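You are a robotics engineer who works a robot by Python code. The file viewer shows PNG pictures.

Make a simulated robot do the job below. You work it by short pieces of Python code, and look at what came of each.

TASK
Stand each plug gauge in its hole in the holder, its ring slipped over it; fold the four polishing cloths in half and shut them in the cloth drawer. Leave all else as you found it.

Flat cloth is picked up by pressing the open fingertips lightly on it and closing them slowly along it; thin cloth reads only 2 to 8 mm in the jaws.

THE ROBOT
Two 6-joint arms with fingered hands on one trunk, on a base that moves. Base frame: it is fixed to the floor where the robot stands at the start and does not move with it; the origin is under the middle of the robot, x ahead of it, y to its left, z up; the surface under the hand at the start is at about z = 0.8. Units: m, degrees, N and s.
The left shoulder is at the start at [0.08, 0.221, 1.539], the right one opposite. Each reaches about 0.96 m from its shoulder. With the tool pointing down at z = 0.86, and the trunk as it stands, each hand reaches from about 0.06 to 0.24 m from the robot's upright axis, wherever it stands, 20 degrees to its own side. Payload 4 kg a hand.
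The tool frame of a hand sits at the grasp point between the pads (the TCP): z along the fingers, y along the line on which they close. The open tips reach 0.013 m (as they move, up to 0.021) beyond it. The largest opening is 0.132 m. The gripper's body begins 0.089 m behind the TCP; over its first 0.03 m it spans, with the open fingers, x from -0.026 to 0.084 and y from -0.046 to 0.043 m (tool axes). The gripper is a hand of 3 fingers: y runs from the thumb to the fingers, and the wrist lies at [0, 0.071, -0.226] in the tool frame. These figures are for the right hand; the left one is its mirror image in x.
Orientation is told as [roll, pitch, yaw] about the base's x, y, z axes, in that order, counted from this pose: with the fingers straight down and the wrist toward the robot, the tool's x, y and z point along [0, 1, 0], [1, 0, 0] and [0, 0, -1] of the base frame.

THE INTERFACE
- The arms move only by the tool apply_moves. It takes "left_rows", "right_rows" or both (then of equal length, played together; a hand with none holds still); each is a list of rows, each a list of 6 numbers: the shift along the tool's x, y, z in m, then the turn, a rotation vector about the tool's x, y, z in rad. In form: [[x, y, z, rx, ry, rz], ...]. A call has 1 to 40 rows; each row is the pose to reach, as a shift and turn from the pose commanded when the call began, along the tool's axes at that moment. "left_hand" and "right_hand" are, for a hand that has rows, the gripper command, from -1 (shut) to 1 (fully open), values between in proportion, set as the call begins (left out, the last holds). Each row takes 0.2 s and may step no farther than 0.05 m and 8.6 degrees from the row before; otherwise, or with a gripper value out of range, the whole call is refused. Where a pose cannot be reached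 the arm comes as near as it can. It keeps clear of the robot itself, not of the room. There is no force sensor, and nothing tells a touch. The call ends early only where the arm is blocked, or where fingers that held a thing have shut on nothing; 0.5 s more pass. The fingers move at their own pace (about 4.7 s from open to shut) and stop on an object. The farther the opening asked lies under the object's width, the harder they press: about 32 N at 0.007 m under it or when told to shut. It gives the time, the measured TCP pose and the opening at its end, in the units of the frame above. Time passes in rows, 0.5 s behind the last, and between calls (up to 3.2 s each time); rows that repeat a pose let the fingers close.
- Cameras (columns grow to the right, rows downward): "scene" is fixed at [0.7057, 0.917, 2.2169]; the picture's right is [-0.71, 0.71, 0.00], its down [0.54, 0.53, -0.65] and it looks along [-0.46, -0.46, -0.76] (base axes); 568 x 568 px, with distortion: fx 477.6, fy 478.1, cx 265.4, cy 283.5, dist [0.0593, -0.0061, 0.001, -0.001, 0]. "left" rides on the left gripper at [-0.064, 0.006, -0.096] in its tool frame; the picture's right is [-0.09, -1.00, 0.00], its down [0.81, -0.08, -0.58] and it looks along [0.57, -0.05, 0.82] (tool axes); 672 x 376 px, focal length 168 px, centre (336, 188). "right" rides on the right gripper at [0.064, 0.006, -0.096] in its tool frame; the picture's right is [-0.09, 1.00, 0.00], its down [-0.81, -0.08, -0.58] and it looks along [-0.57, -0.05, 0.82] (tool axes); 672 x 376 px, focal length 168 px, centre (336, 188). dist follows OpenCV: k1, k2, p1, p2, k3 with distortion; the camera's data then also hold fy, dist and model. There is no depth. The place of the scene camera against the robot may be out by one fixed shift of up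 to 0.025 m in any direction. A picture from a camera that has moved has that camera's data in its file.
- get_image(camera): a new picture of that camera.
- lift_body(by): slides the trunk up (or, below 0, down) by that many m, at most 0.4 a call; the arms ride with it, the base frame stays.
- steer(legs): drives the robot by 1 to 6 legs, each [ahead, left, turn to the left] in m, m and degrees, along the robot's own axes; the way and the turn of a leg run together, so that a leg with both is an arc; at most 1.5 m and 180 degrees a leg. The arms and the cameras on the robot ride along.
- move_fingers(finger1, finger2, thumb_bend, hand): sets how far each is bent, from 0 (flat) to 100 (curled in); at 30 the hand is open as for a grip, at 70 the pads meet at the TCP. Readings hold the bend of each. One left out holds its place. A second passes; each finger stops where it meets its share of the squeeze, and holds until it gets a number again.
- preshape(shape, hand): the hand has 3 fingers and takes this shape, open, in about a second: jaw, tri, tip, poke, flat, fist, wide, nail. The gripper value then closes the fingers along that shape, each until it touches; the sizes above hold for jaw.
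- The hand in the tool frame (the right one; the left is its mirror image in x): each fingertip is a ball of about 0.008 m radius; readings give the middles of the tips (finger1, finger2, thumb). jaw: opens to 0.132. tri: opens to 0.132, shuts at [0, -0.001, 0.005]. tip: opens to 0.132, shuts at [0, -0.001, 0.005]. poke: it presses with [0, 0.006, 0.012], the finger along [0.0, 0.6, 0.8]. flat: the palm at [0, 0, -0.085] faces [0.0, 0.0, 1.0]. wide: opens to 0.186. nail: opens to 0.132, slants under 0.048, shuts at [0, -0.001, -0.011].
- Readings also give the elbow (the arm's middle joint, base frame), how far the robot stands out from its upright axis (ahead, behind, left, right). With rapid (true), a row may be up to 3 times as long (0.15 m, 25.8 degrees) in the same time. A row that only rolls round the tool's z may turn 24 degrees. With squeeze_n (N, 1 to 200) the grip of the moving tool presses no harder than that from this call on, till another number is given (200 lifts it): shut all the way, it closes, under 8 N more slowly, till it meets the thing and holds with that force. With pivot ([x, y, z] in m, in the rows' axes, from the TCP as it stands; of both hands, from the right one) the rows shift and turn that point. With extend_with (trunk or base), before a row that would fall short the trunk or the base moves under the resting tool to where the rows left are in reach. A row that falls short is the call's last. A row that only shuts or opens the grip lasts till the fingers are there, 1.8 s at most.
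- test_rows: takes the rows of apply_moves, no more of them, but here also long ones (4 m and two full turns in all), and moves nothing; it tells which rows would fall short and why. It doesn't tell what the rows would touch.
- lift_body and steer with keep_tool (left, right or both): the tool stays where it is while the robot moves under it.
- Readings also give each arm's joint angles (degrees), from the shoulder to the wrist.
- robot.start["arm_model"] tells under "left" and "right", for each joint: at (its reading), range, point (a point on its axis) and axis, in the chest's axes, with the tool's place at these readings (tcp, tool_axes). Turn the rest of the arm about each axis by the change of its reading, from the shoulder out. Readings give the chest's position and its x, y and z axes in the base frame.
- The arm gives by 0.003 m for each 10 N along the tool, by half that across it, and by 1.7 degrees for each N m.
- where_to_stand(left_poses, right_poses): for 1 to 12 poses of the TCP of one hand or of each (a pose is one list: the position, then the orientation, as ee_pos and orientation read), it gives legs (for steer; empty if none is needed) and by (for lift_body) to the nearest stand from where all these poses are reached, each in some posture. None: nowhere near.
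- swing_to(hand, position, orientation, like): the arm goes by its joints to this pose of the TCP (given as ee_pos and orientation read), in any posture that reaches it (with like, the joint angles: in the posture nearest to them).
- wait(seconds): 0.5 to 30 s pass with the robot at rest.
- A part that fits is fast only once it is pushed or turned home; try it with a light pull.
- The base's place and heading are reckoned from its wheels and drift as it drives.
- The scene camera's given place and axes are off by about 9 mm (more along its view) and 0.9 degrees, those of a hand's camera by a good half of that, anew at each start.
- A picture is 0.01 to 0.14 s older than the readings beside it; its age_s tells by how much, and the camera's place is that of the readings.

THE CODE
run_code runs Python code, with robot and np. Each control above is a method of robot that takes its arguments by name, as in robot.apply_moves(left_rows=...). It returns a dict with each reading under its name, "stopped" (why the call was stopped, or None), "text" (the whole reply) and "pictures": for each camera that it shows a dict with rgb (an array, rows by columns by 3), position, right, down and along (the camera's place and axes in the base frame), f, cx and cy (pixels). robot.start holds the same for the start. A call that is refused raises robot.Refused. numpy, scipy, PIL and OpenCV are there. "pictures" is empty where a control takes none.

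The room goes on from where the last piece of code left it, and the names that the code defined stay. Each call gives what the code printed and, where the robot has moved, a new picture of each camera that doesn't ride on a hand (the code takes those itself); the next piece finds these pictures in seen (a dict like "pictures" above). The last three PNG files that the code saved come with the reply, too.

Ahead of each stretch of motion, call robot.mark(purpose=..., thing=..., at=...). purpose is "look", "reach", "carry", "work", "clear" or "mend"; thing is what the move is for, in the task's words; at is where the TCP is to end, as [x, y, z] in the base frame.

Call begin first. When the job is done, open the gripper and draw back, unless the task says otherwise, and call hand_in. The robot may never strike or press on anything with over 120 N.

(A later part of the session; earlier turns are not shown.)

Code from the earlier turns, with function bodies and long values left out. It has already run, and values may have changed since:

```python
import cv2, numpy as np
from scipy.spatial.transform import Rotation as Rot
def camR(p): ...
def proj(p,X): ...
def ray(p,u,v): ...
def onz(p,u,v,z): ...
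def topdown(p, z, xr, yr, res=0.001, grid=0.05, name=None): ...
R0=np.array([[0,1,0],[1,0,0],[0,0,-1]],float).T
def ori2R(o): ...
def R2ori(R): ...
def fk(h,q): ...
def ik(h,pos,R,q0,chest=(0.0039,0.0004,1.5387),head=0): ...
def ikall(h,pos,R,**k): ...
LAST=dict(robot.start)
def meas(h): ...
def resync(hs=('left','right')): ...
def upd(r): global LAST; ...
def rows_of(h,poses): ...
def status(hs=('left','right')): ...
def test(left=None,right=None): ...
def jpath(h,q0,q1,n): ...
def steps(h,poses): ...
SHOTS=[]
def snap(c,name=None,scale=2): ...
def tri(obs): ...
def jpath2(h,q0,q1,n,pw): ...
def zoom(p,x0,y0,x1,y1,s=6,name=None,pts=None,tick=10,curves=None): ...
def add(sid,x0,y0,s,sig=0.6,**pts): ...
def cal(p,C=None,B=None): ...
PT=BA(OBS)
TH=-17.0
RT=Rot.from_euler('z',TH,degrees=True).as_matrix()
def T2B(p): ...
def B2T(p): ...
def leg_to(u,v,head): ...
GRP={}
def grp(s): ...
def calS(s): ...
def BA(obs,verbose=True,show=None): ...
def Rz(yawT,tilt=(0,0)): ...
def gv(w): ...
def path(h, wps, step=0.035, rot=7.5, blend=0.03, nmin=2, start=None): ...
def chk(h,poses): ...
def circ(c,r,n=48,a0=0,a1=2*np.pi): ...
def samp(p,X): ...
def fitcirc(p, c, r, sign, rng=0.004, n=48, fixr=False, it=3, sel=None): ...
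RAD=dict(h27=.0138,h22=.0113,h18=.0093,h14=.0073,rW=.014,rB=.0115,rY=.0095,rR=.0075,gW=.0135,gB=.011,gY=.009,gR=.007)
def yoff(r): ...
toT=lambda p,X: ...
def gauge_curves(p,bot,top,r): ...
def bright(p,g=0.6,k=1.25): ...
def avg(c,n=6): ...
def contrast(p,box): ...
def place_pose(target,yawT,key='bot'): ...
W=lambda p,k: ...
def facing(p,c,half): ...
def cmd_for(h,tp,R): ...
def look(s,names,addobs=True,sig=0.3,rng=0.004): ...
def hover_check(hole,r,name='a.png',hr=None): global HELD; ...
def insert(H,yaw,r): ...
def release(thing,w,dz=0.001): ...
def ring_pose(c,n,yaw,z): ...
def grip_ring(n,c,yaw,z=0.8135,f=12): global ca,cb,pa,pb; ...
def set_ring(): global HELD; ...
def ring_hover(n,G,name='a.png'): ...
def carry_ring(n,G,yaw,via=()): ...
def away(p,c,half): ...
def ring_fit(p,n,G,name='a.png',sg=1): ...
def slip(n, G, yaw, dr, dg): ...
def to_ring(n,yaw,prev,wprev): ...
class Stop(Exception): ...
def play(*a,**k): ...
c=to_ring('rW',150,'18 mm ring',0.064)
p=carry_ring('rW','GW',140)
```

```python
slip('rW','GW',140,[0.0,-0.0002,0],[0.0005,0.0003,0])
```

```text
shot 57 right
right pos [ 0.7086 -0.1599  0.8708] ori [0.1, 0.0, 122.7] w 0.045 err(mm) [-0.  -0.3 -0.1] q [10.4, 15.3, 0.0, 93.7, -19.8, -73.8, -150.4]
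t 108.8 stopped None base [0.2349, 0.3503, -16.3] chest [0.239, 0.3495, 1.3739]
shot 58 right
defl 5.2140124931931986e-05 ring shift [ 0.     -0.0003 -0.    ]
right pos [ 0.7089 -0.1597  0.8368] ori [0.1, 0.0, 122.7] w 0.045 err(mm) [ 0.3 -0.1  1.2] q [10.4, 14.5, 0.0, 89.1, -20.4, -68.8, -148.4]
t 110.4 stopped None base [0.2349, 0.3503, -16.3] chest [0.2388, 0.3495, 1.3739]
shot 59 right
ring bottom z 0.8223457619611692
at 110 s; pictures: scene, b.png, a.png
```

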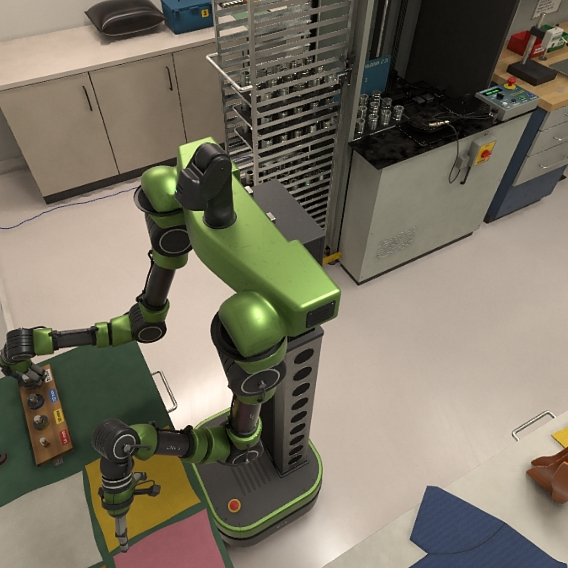

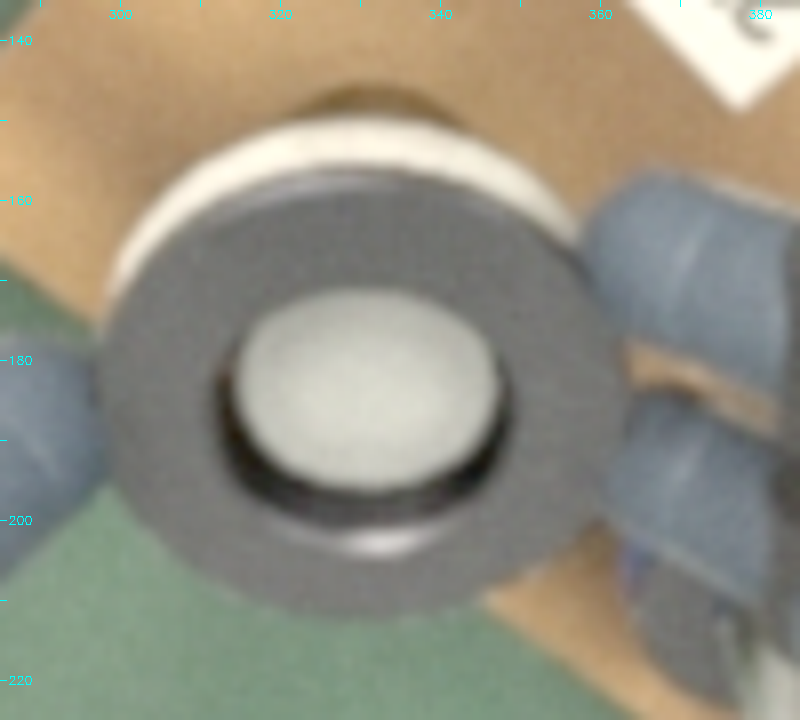

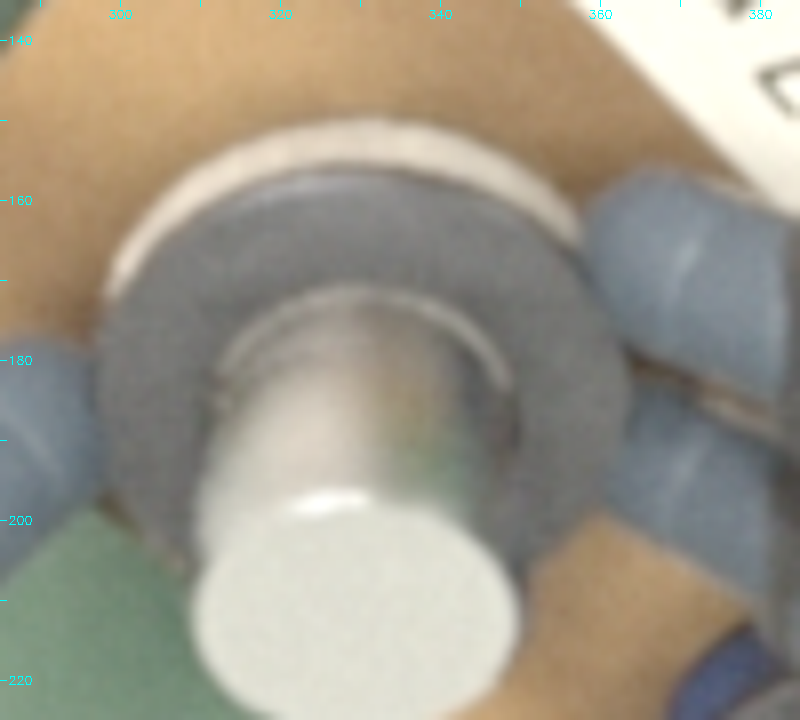

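```python
p=calS(31); PT['rR'],_,_,_=fitcirc(p,onz(p,*proj(p,PT['rR'])[0],0.8125),RAD['rR'],1); print(PT['rR'],B2T(PT['rR']))
chk('right',[ring_pose(PT['rR'],'rR',128,0.814)])
c=to_ring('rR',128,'27 mm ring',0.07)
if np.linalg.norm(c-PT['rR'])<0.003: grip_ring('rR',c,128,z=0.814,f=12)
```

```text
[ 0.8862 -0.0103  0.8125] [0.471  0.2865 0.8125]
[0.472 0.286 0.814] [ -11.   42.    0.   40.  -39.  -67. -106.] 0.0
every row is in reach
right fingertips at the last pose, as now bent (base frame): [[0.861, 0.024, 0.841], [0.883, 0.034, 0.841], [0.903, -0.051, 0.842]]
right pos [ 0.8877 -0.0103  0.846 ] ori [0.0, 0.0, 111.1] w 0.0583 err(mm) [0.2 0.5 1. ] q [-11.1, 40.3, 0.0, 49.6, -36.9, -72.9, -110.9]
t 115.2 stopped None base [0.2349, 0.3503, -16.3] chest [0.2398, 0.3501, 1.3739]
shot 60 right
60 rR d(mm) [0.06 0.17] dia 14.31 res 0.16 48 
right pos [ 0.8875 -0.011   0.8144] ori [0.0, 0.0, 111.1] w 0.0499 err(mm) [0.2 0.1 1.4] q [-11.0, 41.8, 0.0, 41.5, -38.3, -67.7, -106.7]
t 116.4 stopped None base [0.2349, 0.3503, -16.3] chest [0.2397, 0.3502, 1.374]
shot 61 right
right pos [ 0.8872 -0.011   0.8138] ori [0.0, -0.1, 111.0] w 0.0338 err(mm) [-0.1  0.1  0.8] q [-11.0, 41.8, 0.0, 41.4, -38.2, -67.7, -106.7]
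t 117.7 stopped None base [0.2349, 0.3503, -16.3] chest [0.2397, 0.3503, 1.3739]
shot 62 right
[[0.0122, 0.0228, 0.0053], [-0.0114, 0.0244, 0.0044], [0.0003, -0.0218, 0.0035]]
[0.0009 0.0011 0.0019] [0.0002 0.0012 0.0013] 0.007317697765350469 0.007266227597671635 [0.0003 0.0003 0.    ]
at 118 s; pictures: scene, b.png, a.png
```

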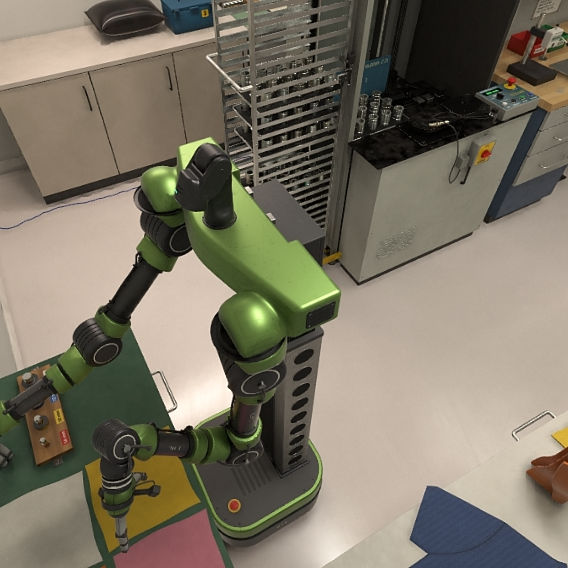

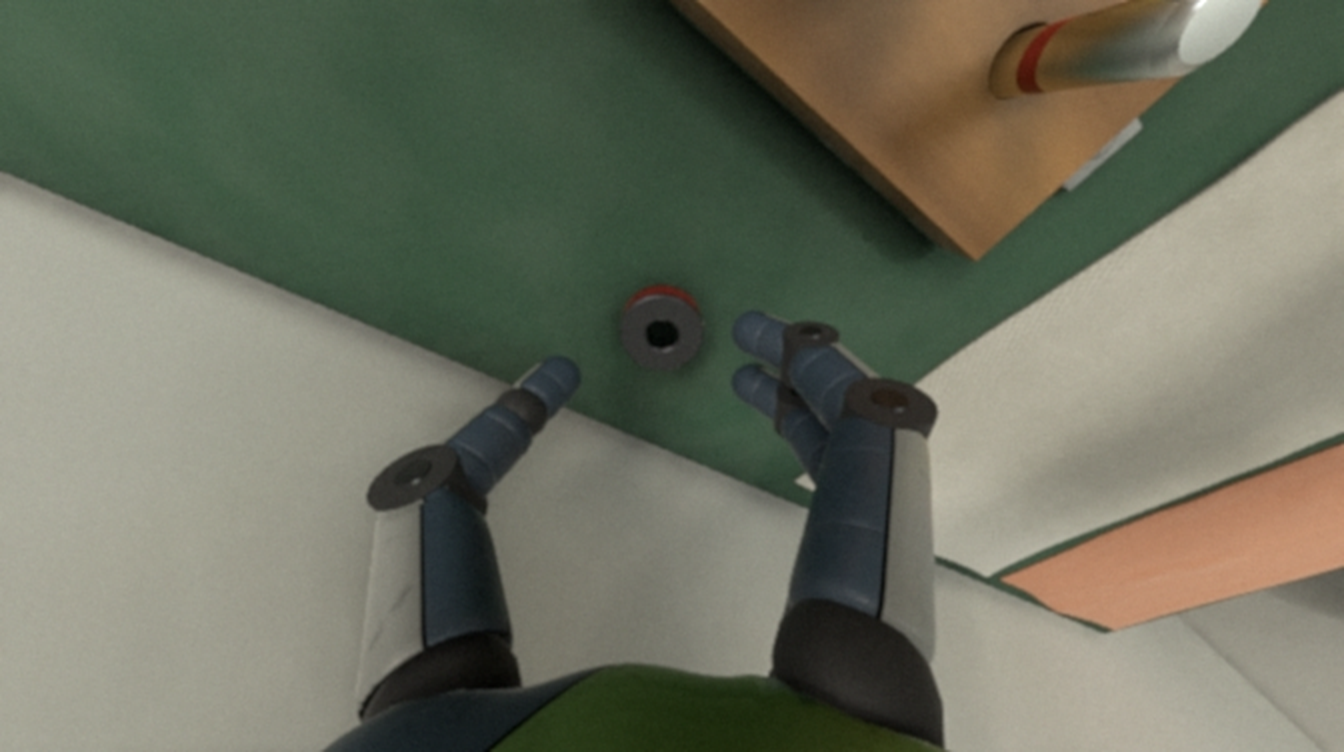

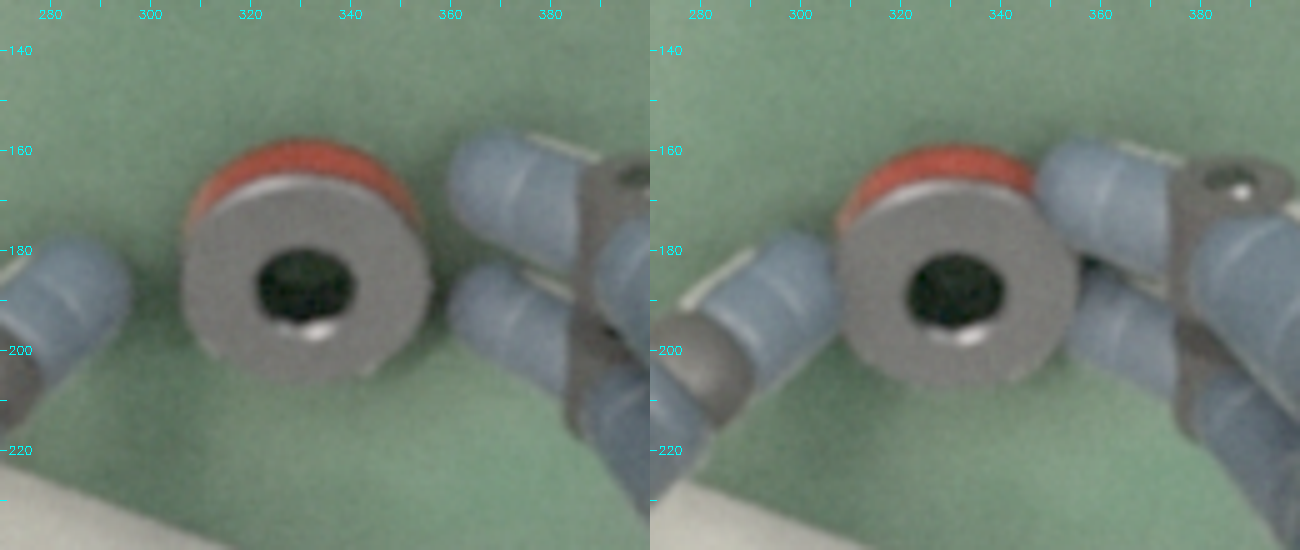

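```python
set_ring(); p=carry_ring('rR','GR',150); d1,d2=ring_fit(p,'rR','GR','b.png')
```

```text
every row is in reach
right fingertips at the last pose, as now bent (base frame): [[0.75, 0.072, 0.88], [0.766, 0.09, 0.88], [0.789, 0.047, 0.882]]
right pos [0.7743 0.0637 0.8857] ori [0.1, 0.1, 133.0] w 0.0325 err(mm) [-0.   0.1  0.9] q [-16.8, 16.3, 0.0, 94.8, -28.5, -82.2, -136.5]
t 120.3 stopped None base [0.2349, 0.3503, -16.3] chest [0.2394, 0.3503, 1.374]
shot 63 right
[[0.0122, 0.0228, 0.0053], [-0.0114, 0.0244, 0.0044], [0.0003, -0.0218, 0.0035]]
outer [0.0017 0.0017 0.0013] 0.019366510241776845 0.36585186517634416 48
held [0.0002 0.0012 0.0013] ring-gauge [0.     0.0001 0.0079]
bore [-0.      0.0001 -0.    ] 0.047893334509490224 40 gauge [ 0.0003  0.0004 -0.    ] 0.10318683082278461 26 hole [ 0.0003 -0.0002  0.    ] 0.08271665015649943 ring-gauge (tool) [-0.0004 -0.0003 -0.009 ]
at 120 s; pictures: scene, a.png, b.png
```

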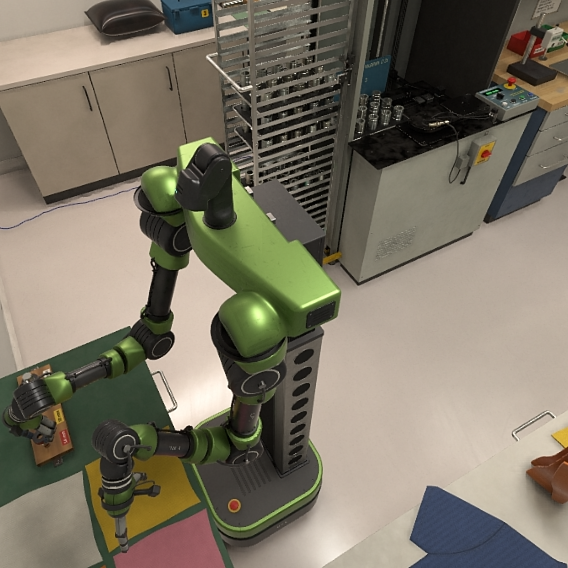

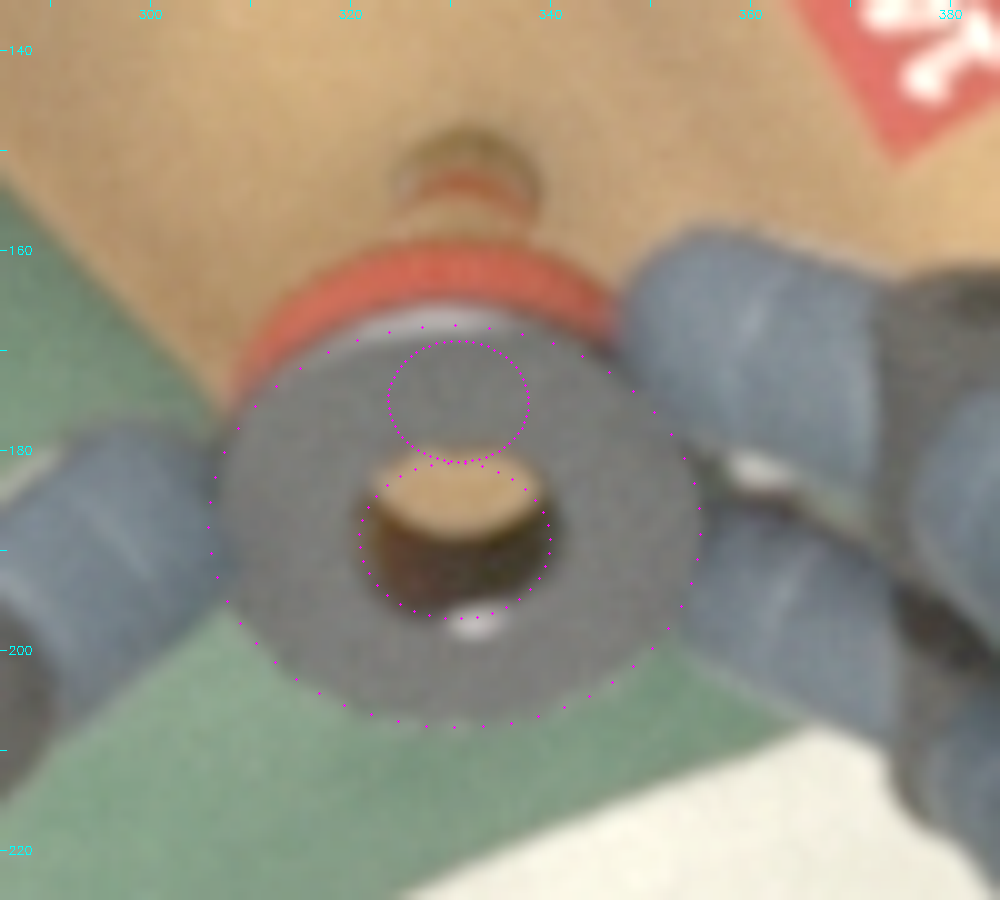

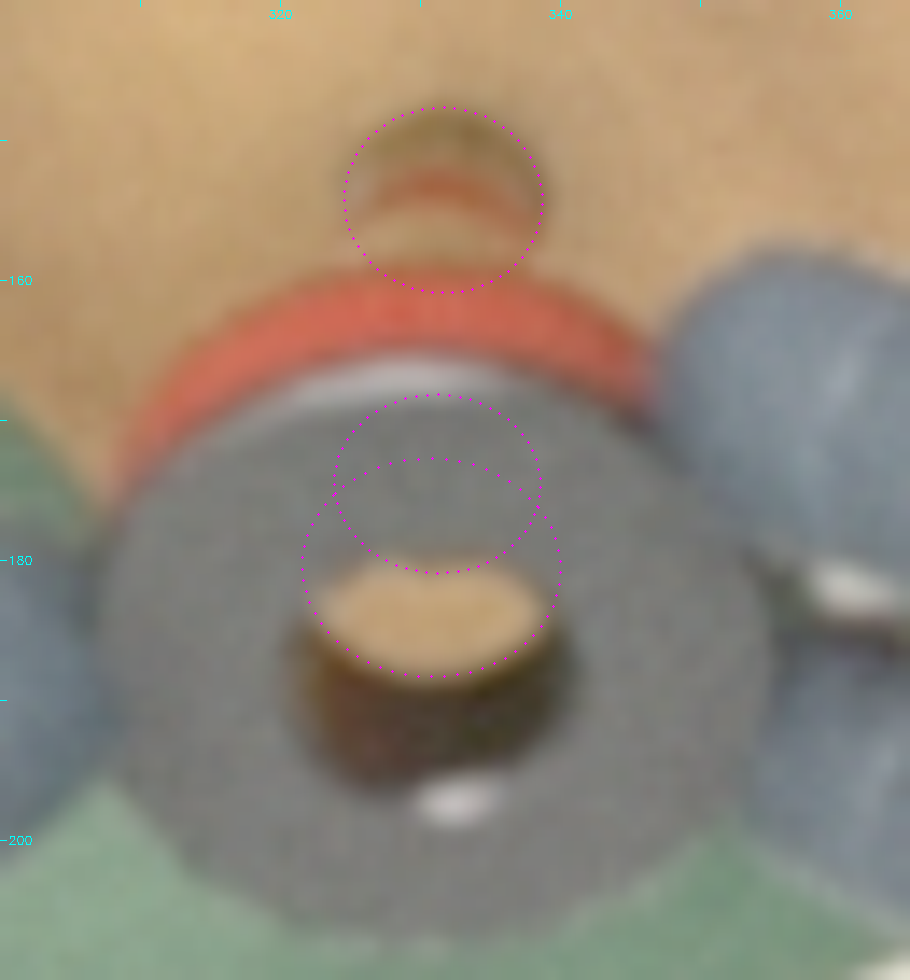

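```python
slip('rR','GR',150,[0.0002,0.0001,0],[0.0005,-0.0001,0])
```

```text
shot 64 right
right pos [0.7735 0.0631 0.8714] ori [-0.3, -0.5, 133.0] w 0.0325 err(mm) [-0.7  0.   1.5] q [-16.3, 15.8, 0.0, 93.2, -27.8, -80.4, -135.6]
t 121.6 stopped None base [0.2349, 0.3503, -16.3] chest [0.2391, 0.3503, 1.3739]
shot 65 right
defl 0.0006001745328352293 ring shift [ 0.0001  0.0001 -0.    ]
right pos [0.7741 0.0626 0.8362] ori [-0.3, -0.3, 132.9] w 0.0316 err(mm) [-0.1 -0.5  2.5] q [-16.3, 15.0, 0.0, 88.3, -28.5, -75.3, -132.8]
t 123.3 stopped None base [0.2349, 0.3503, -16.3] chest [0.2384, 0.3506, 1.374]
shot 66 right
ring bottom z 0.8221027399874841
at 123 s; pictures: scene, b.png, a.png
```

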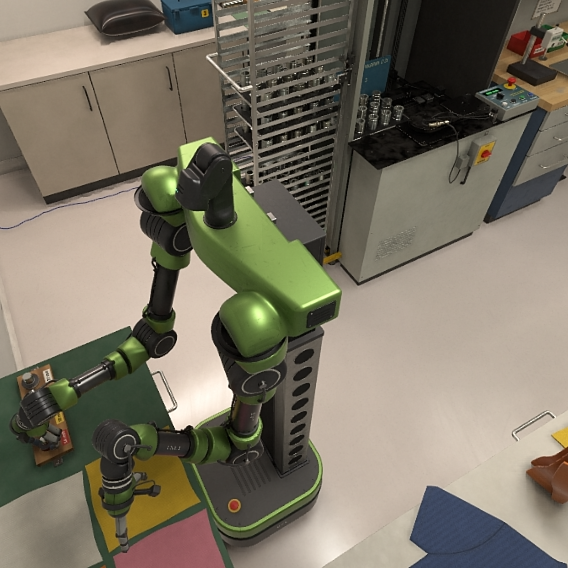

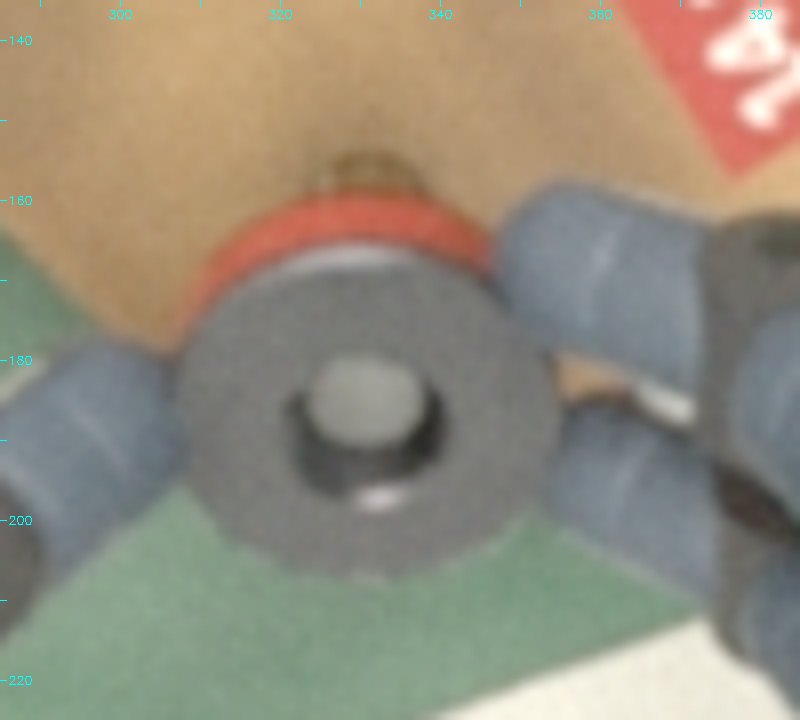

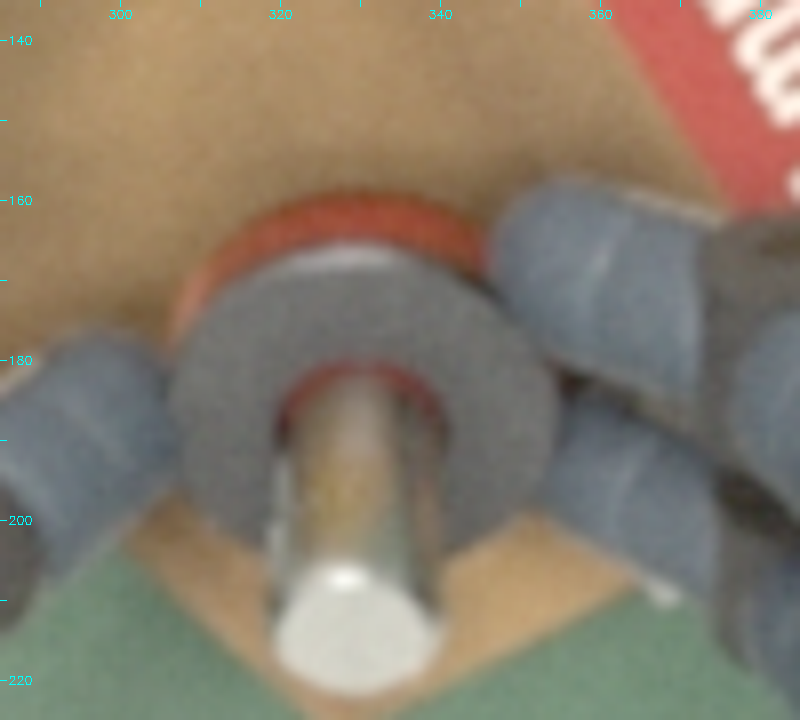

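```python
def topT(p,z,ur,vr,res=0.001,grid=0.05,name=None):
    q=dict(p); q['position']=B2T(p['position'])
    for k in('right','down','along'): q[k]=RT.T@p[k]
    return topdown(q,z,ur,vr,res,grid,name)
pl_=calS(snap('left')['id'])
topT(pl_,0.801,(-0.1,0.62),(0.3,1.15),0.0008,name='a.png')
topT(calS(5),0.801,(-0.5,0.62),(-0.05,1.3),0.0012,name='b.png')
topT(calS(0),0.801,(-1.2,0.62),(-0.05,1.6),0.0018,grid=0.1,name='c.png')
c5,c6,c3,c1,c11,c25=[calS(i) for i in(5,6,3,1,11,25)]
print('footL',B2T(onz(c5,433,86,0)),B2T(onz(c1,280,172,0)),B2T(onz(c6,607.5,108.5,0)))
for nm,ob in dict(HL=[(c5,311.5,121),(c3,346,136),(c1,257,72),(c11,417,127),(c25,385.5,122.5)],HR=[(c5,243.5,131.5),(c3,271,62),(c11,346,48),(c25,323,5)],rootL=[(c5,316,137),(c3,336,153),(c1,215,56)],rootR=[(c5,249.5,146),(c3,261.5,82)],lowL=[(c5,358.5,127.3),(c3,373.5,184),(c1,231,148)]).items():
    X,e=tri(ob); print(nm,B2T(X),e)
def onu(p,a,b,u):
    o=B2T(p['position']); d=RT.T@ray(p,a,b); return o+d*(u-o[0])/d[0]
print('lowR',onu(c3,228,35.5,0.002),'table top edge/bottom',onu(c1,178,150,0.002),onu(c1,160,0,0.002))
```

```text
shot 67 left
footL [0.0321 0.9225 0.    ] [0.0326 0.9225 0.    ] [-1.2644  0.9983  0.    ]
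HL [-0.0321  0.3364  0.7191] [[0.2, 0.7], [1.1, 1.9], [3.8, -6.0], [0.2, 0.8], [0.8, 0.3]]
HR [-0.0316  0.1845  0.7231] [[-0.3, 1.1], [0.8, -1.2], [-1.0, 0.7], [1.8, 0.8]]
rootL [-0.0039  0.341   0.7332] [[-0.1, -0.3], [-0.6, 1.2], [2.2, 0.0]]
rootR [-0.0069  0.196   0.7435] [[-0.3, 0.2], [0.6, 0.3]]
lowL [-0.0031  0.4342  0.705 ] [[-0.5, -0.1], [1.1, 0.8], [-0.6, -1.4]]
lowR [0.002  0.0928 0.6945] table top edge/bottom [0.002  0.4088 0.777 ] [0.002  0.3208 0.7739]
at 123 s; pictures: a.png, b.png, c.png
```

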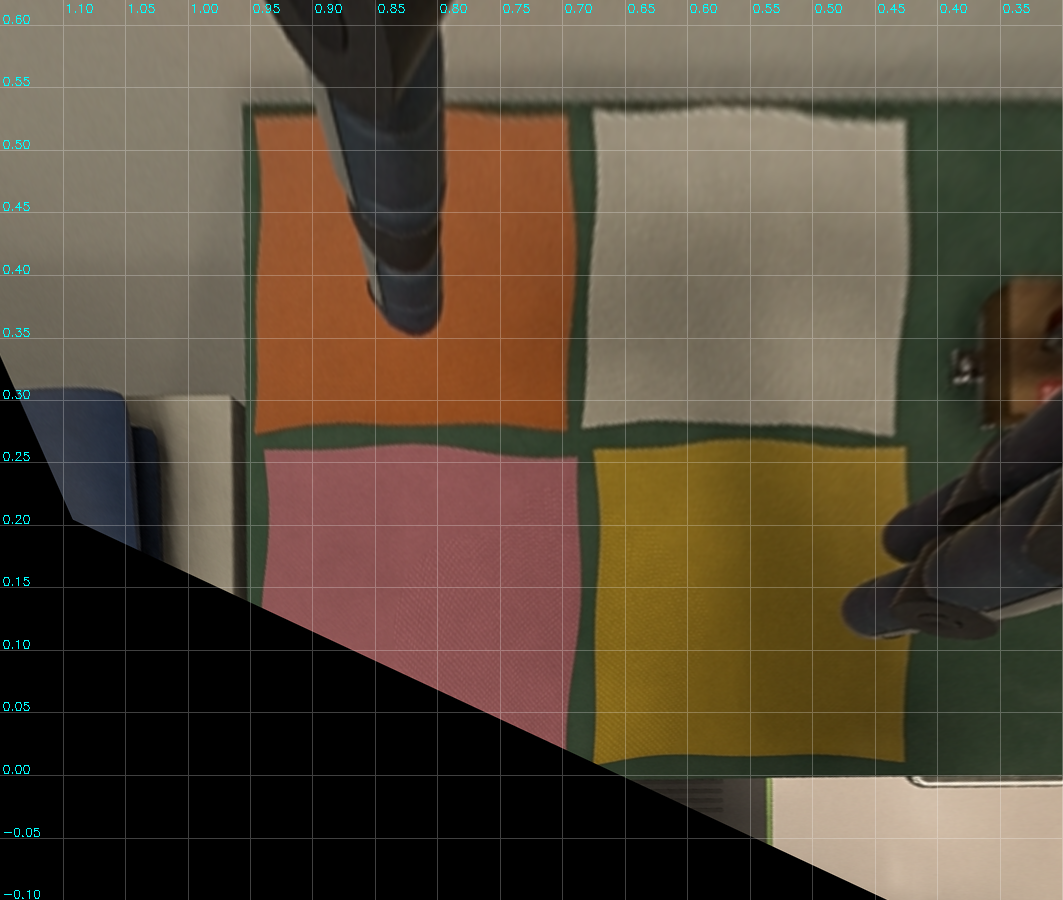

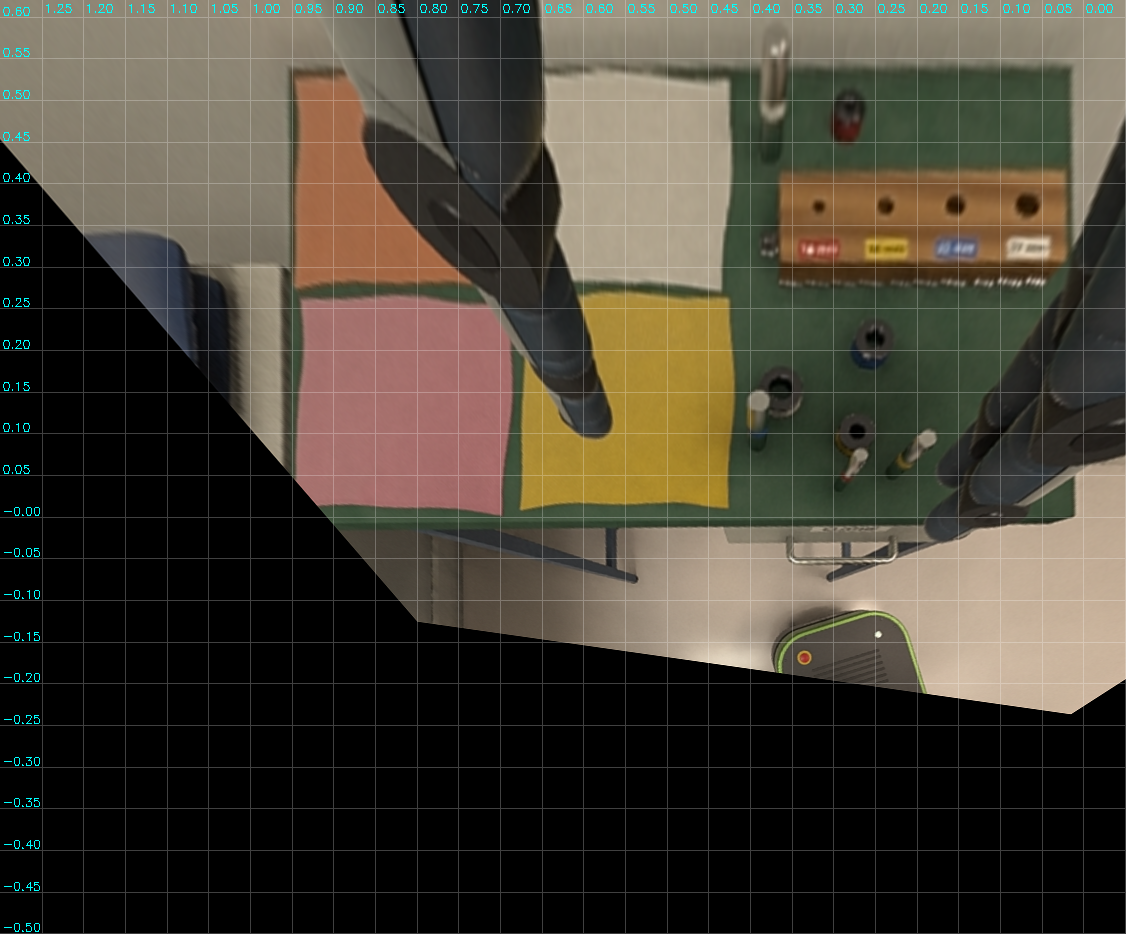

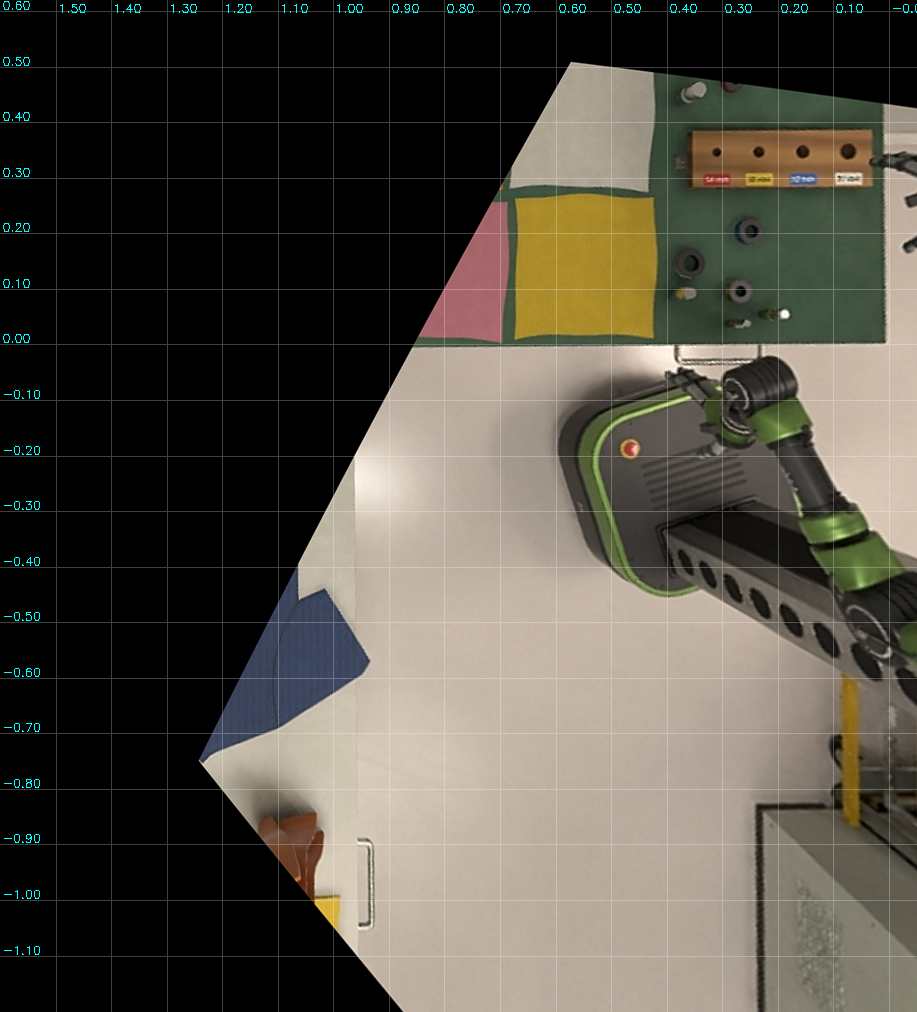

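```python
c0=calS(0)
for nm,(a,b,z) in dict(machine_FL=(358,284,0),machine_FR=(470,236,0),machine_side=(340,264,0),bar1=(288,278,0.12),bar2=(340,256,0.12),wheel=(316,272,0),cab=(47,203,0),cable=(150,183,0),cable2=(205,178,0)).items(): print(nm,B2T(onz(c0,a,b,z)))
sc=snap('scene'); GRP[sc['id']]=0
topT(calS(sc['id']),0.0,(-1.8,0.3),(-1.0,1.0),0.002,grid=0.1,name='a.png')
def ikT(h,pT,R_T,q0,base,cz):
    # pose in table frame, base=(u,v,heading rel. table)
    return ik(h,pT,R_T,q0,chest=(base[0]+0.003,base[1],cz),head=base[2])
def RzT(yaw,pitch=0,roll=0): return Rot.from_euler('y',-pitch,degrees=True).as_matrix()@Rot.from_euler('z',yaw,degrees=True).as_matrix()@R0
for base in((-0.62,0.30,0),(-0.70,0.30,0),(-0.70,0.40,0),(-0.70,0.263,0)):
  for yaw in(180,0):
    for pitch in(55,):
      print(base,yaw,pitch)
      for u in(-0.03,-0.18,-0.33):
        print('   ',u,[np.round(q).astype(int).tolist() for q in ikall('right',[u,0.262,0.73],RzT(yaw,pitch),chest=(base[0],base[1],1.374))])
```

```text
machine_FL [-1.327  -0.2682  0.    ]
machine_FR [-2.2063 -0.2629  0.    ]
machine_side [-1.3233 -0.4565  0.    ]
bar1 [-0.9232 -0.4213  0.12  ]
bar2 [-1.2858 -0.4253  0.12  ]
wheel [-1.1553 -0.4706  0.    ]
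cab [ 0.16   -1.9079  0.    ]
cable [-0.5447 -1.7897  0.    ]
cable2 [-0.9238 -1.6555  0.    ]
shot 68 scene
(-0.62, 0.3, 0) 180 55
    -0.03 [[-33, 4, 0, 57, -132, -46, -40], [-33, 4, 0, 57, 48, 46, 140]]
    -0.18 [[-53, -14, 0, 74, -115, -61, -53], [-53, -14, 0, 74, 65, 61, 127]]
    -0.33 [[-94, -20, 0, 79, -92, -96, -60], [-94, -20, 0, 79, 88, 96, 120], [86, -55, 0, 79, -84, 93, -156]]
(-0.62, 0.3, 0) 0 55
    -0.03 [[-26, 6, 0, 75, -7, -68, 28]]
    -0.18 [[-40, -13, 0, 95, -10, -71, 42]]
    -0.33 [[-70, -26, 0, 105, -14, -74, 73]]
(-0.7, 0.3, 0) 180 55
    -0.03 [[-27, 18, 0, 36, -143, -47, -30], [-27, 18, 0, 36, 37, 47, 150]]
    -0.18 [[-40, -6, 0, 67, -124, -51, -47], [-40, -6, 0, 67, 56, 51, 133]]
    -0.33 [[-70, -18, 0, 78, -105, -75, -57], [-70, -18, 0, 78, 75, 75, 123]]
(-0.7, 0.3, 0) 0 55
    -0.03 [[-22, 19, 0, 57, -6, -63, 24]]
    -0.18 [[-32, -3, 0, 86, -8, -70, 33]]
    -0.33 [[-51, -20, 0, 101, -12, -72, 54]]
(-0.7, 0.4, 0) 180 55
    -0.03 [[-13, 10, 0, 48, -159, -38, -18], [-13, 10, 0, 48, 21, 38, 162]]
    -0.18 [[-21, -13, 0, 74, -146, -39, -29], [-21, -13, 0, 74, 34, 39, 151]]
    -0.33 [[-51, -29, 0, 84, -119, -62, -46], [-51, -29, 0, 84, 61, 62, 134]]
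(-0.7, 0.4, 0) 0 55
    -0.03 [[-10, 14, 0, 65, -3, -64, 11]]
    -0.18 [[-16, -9, 0, 92, -4, -68, 17]]
    -0.33 [[-29, -30, 0, 107, -8, -64, 32]]
(-0.7, 0.263, 0) 180 55
    -0.03 [[-31, 24, 0, 26, -140, -53, -30], [-31, 24, 0, 26, 40, 53, 150]]
    -0.18 [[-45, -2, 0, 63, -120, -55, -50], [-45, -2, 0, 63, 60, 55, 130]]
    -0.33 [[-73, -13, 0, 74, -103, -78, -59], [-73, -13, 0, 74, 77, 78, 121]]
(-0.7, 0.263, 0) 0 55
    -0.03 [[-26, 23, 0, 52, -7, -62, 29]]
    -0.18 [[-36, 0, 0, 83, -9, -71, 39]]
    -0.33 [[-56, -16, 0, 98, -13, -74, 59]]
at 123 s; pictures: a.png
```

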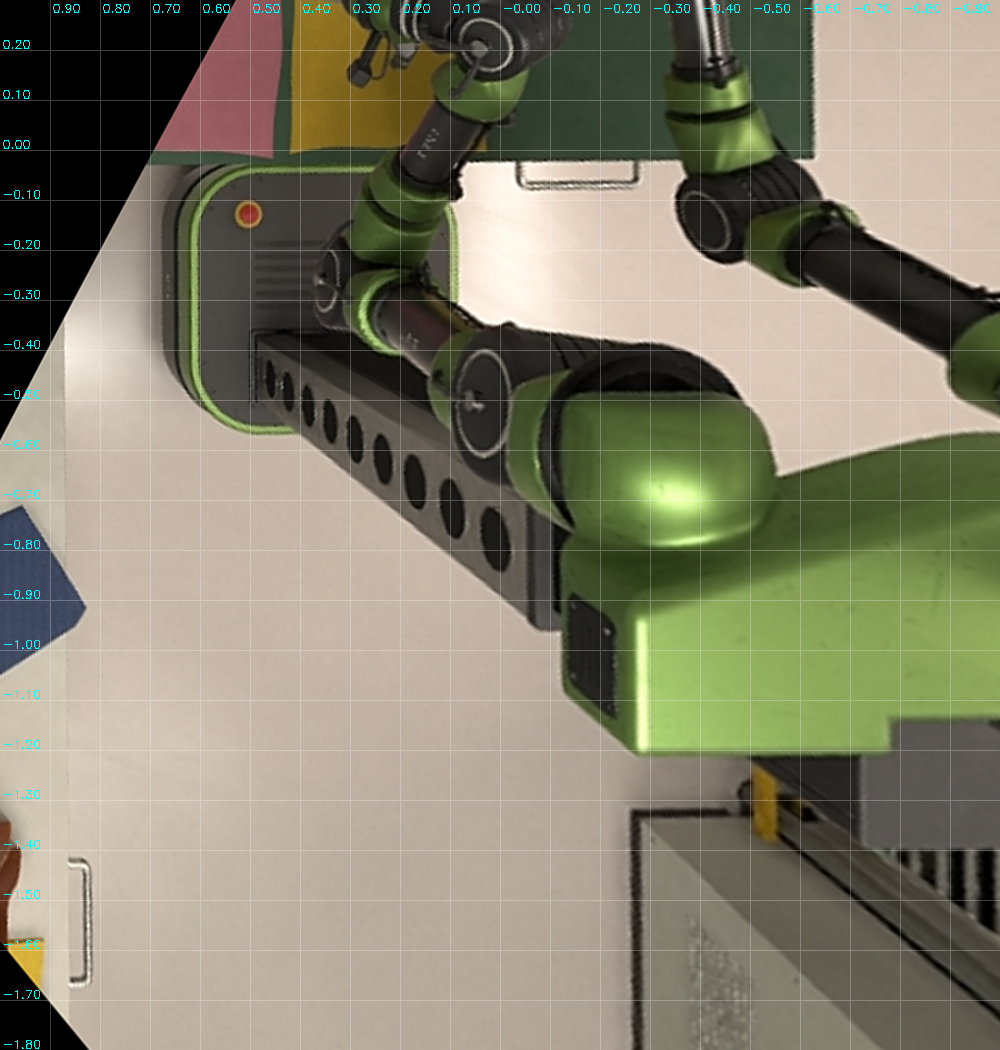

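```python
p0,R_=release('14 mm ring',0.06,dz=0.001)
pp=path('right',[(np.r_[p0[:2],0.895],R_),(T2B([0.30,0.36,0.92]),R_)],step=0.03,blend=0.02)
play(right=pp,rh=gv(0.066)); snap('right','a.png')
L=leg_to(-0.65,0.27,TH); print(L)
robot.mark(purpose='reach',thing='cloth drawer',at=T2B([-0.09,0.19,0.92]).tolist())
def drive(legs,**k):
    r=robot.steer(legs=legs,**k); upd(r); resync(); status(); print('base T',B2T(LAST['robot x, y, heading'][:2]+[0]),LAST['robot x, y, heading'][2]-TH)
    if r['stopped']: raise Stop(r['stopped'])
drive([L]); NSH=len(SHOTS)
snap('left','b.png'); snap('right','c.png');
```

```text
right pos [0.7433 0.1101 0.9204] ori [-0.3, -0.4, 133.0] w 0.0663 err(mm) [-0.8  0.   0.4] q [-22.4, 13.9, 0.0, 104.4, -30.3, -91.1, -135.3]
t 126.1 stopped None base [0.2349, 0.3503, -16.3] chest [0.2389, 0.3506, 1.3739]
shot 69 right
[-0.39380526142658845, -0.16845407722925412, -0.6999999999999993]
left pos [0.2793 0.3959 0.9992] ori [-0.3, -0.3, -137.8] w 0.1318 err(mm) [0. 0. 0.] q [-8.1, 1.1, 0.0, 136.4, -40.7, -114.1, -136.7]
right pos [0.3101 0.0451 0.9205] ori [-0.3, -0.5, 131.7] w 0.0663 err(mm) [0. 0. 0.] q [-22.3, 14.0, 0.0, 104.3, -30.2, -91.2, -135.3]
t 129.5 stopped None base [-0.1916, 0.2981, -18.0] chest [-0.189, 0.2972, 1.3739]
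base T [-0.6498  0.2662  0.    ] -1.0
shot 70 left
shot 71 right
at 129 s; pictures: scene, a.png, b.png, c.png
```

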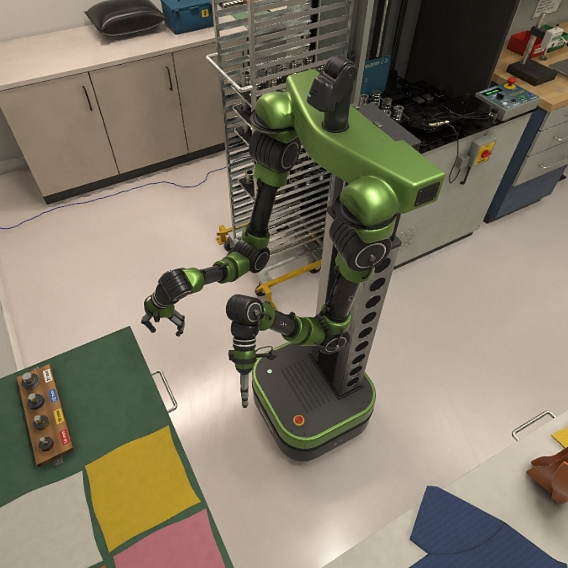

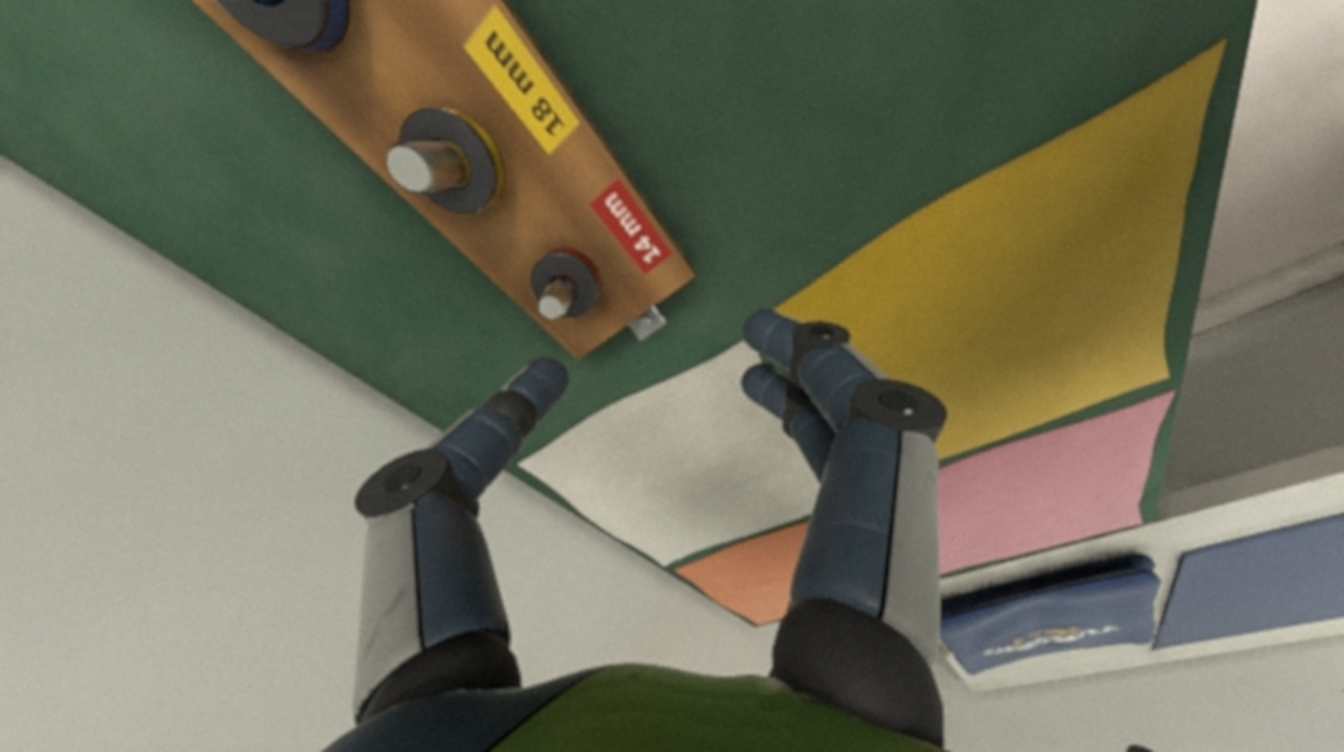

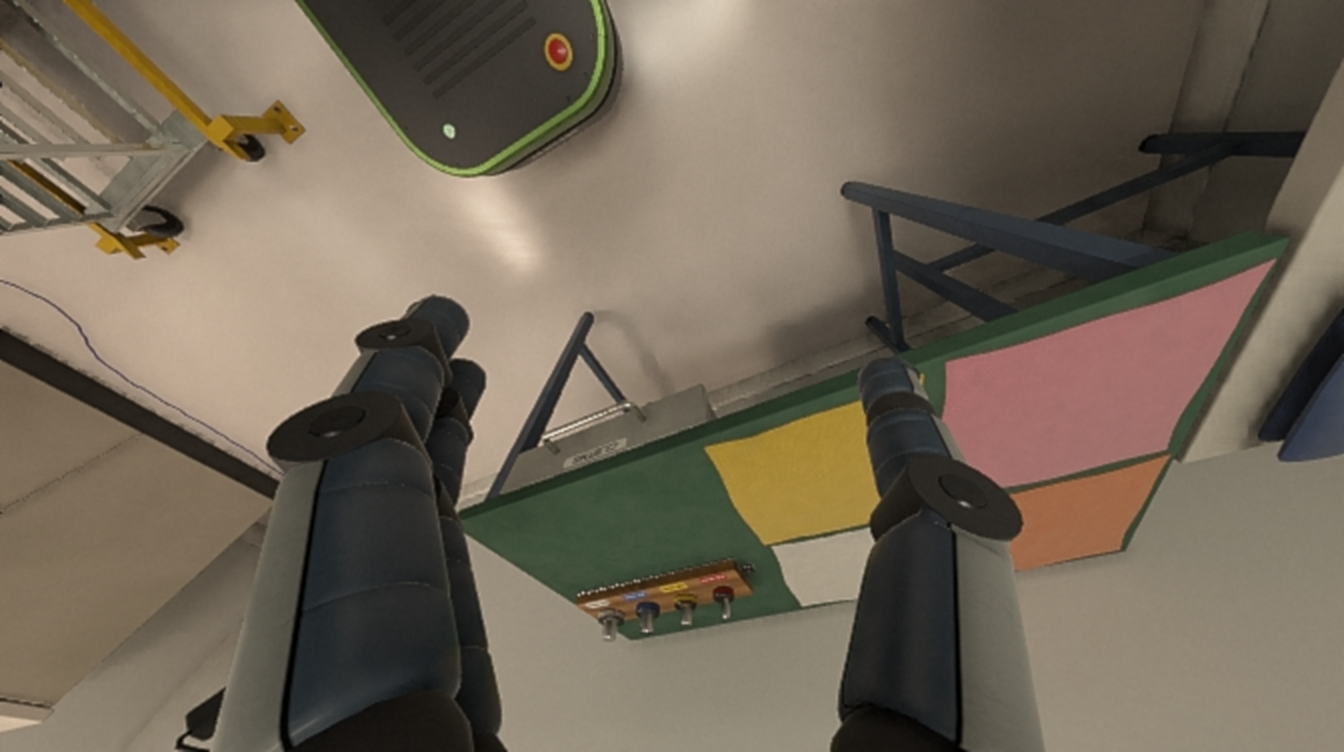

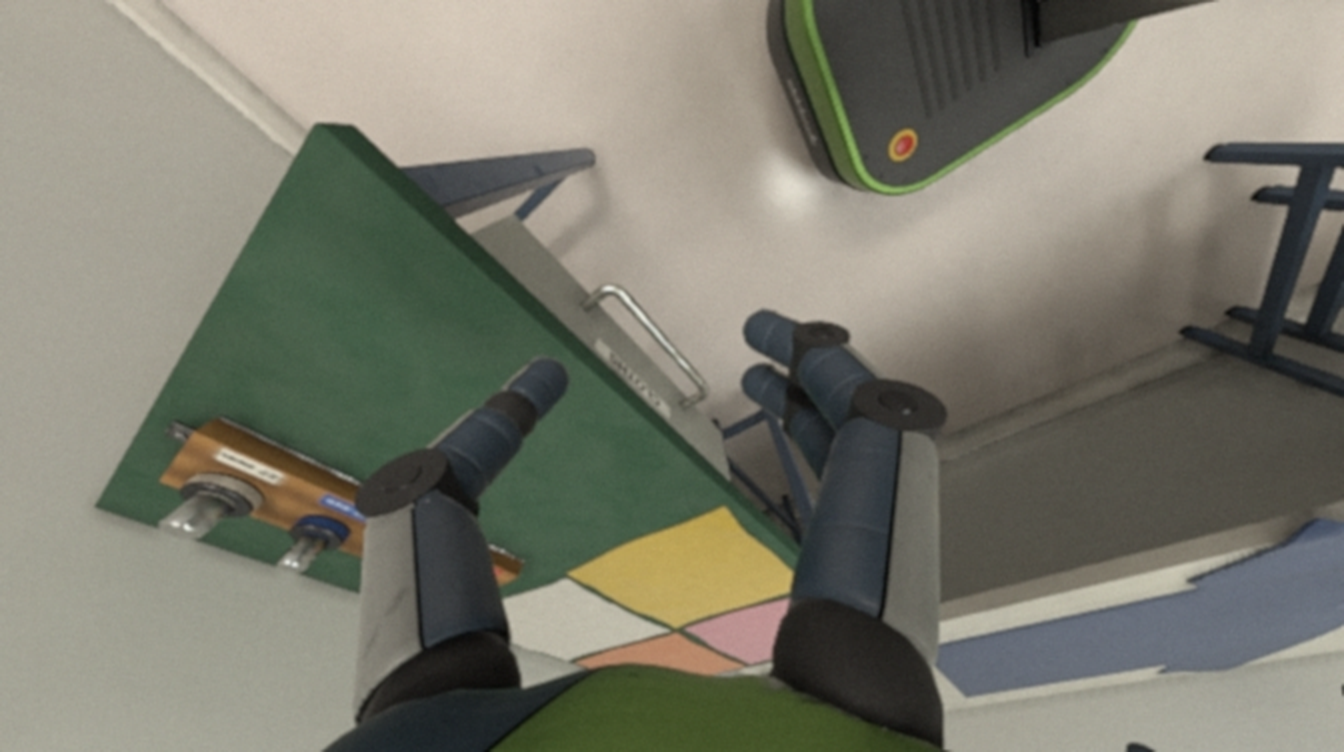

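```python
LM={k:B2T(v) for k,v in PT.items()}
zoom(SHOTS[70],220,150,500,330,5,'a.png'); zoom(SHOTS[71],140,50,420,330,4,'b.png')
c70=calS(70)
print('feet',[B2T(onz(c70,a/2,b/2,0)) for a,b in((848,190),(588,317),(1143,145),(870,322))])
print('stretcher',[B2T(onz(c70,a/2,b/2,z)) for z in(0.15,0.2) for a,b in((930,270),(1230,150),(882,212),(897,345),(895,258))])
```

```text
feet [array([0.0376, 0.9197, 0.    ]), array([0.0376, 0.0268, 0.    ]), array([0.2771, 1.6431, 0.    ]), array([0.4985, 0.9186, 0.    ])]
stretcher [array([0.2972, 1.0367, 0.15  ]), array([0.3004, 1.6717, 0.15  ]), array([0.082 , 0.9342, 0.15  ]), array([0.5135, 0.9305, 0.15  ]), array([0.2189, 0.9523, 0.15  ]), array([0.2661, 1.0094, 0.2   ]), array([0.2692, 1.6106, 0.2   ]), array([0.0623, 0.9123, 0.2   ]), array([0.471 , 0.9089, 0.2   ]), array([0.192 , 0.9295, 0.2   ])]
at 129 s; pictures: a.png, b.png
```

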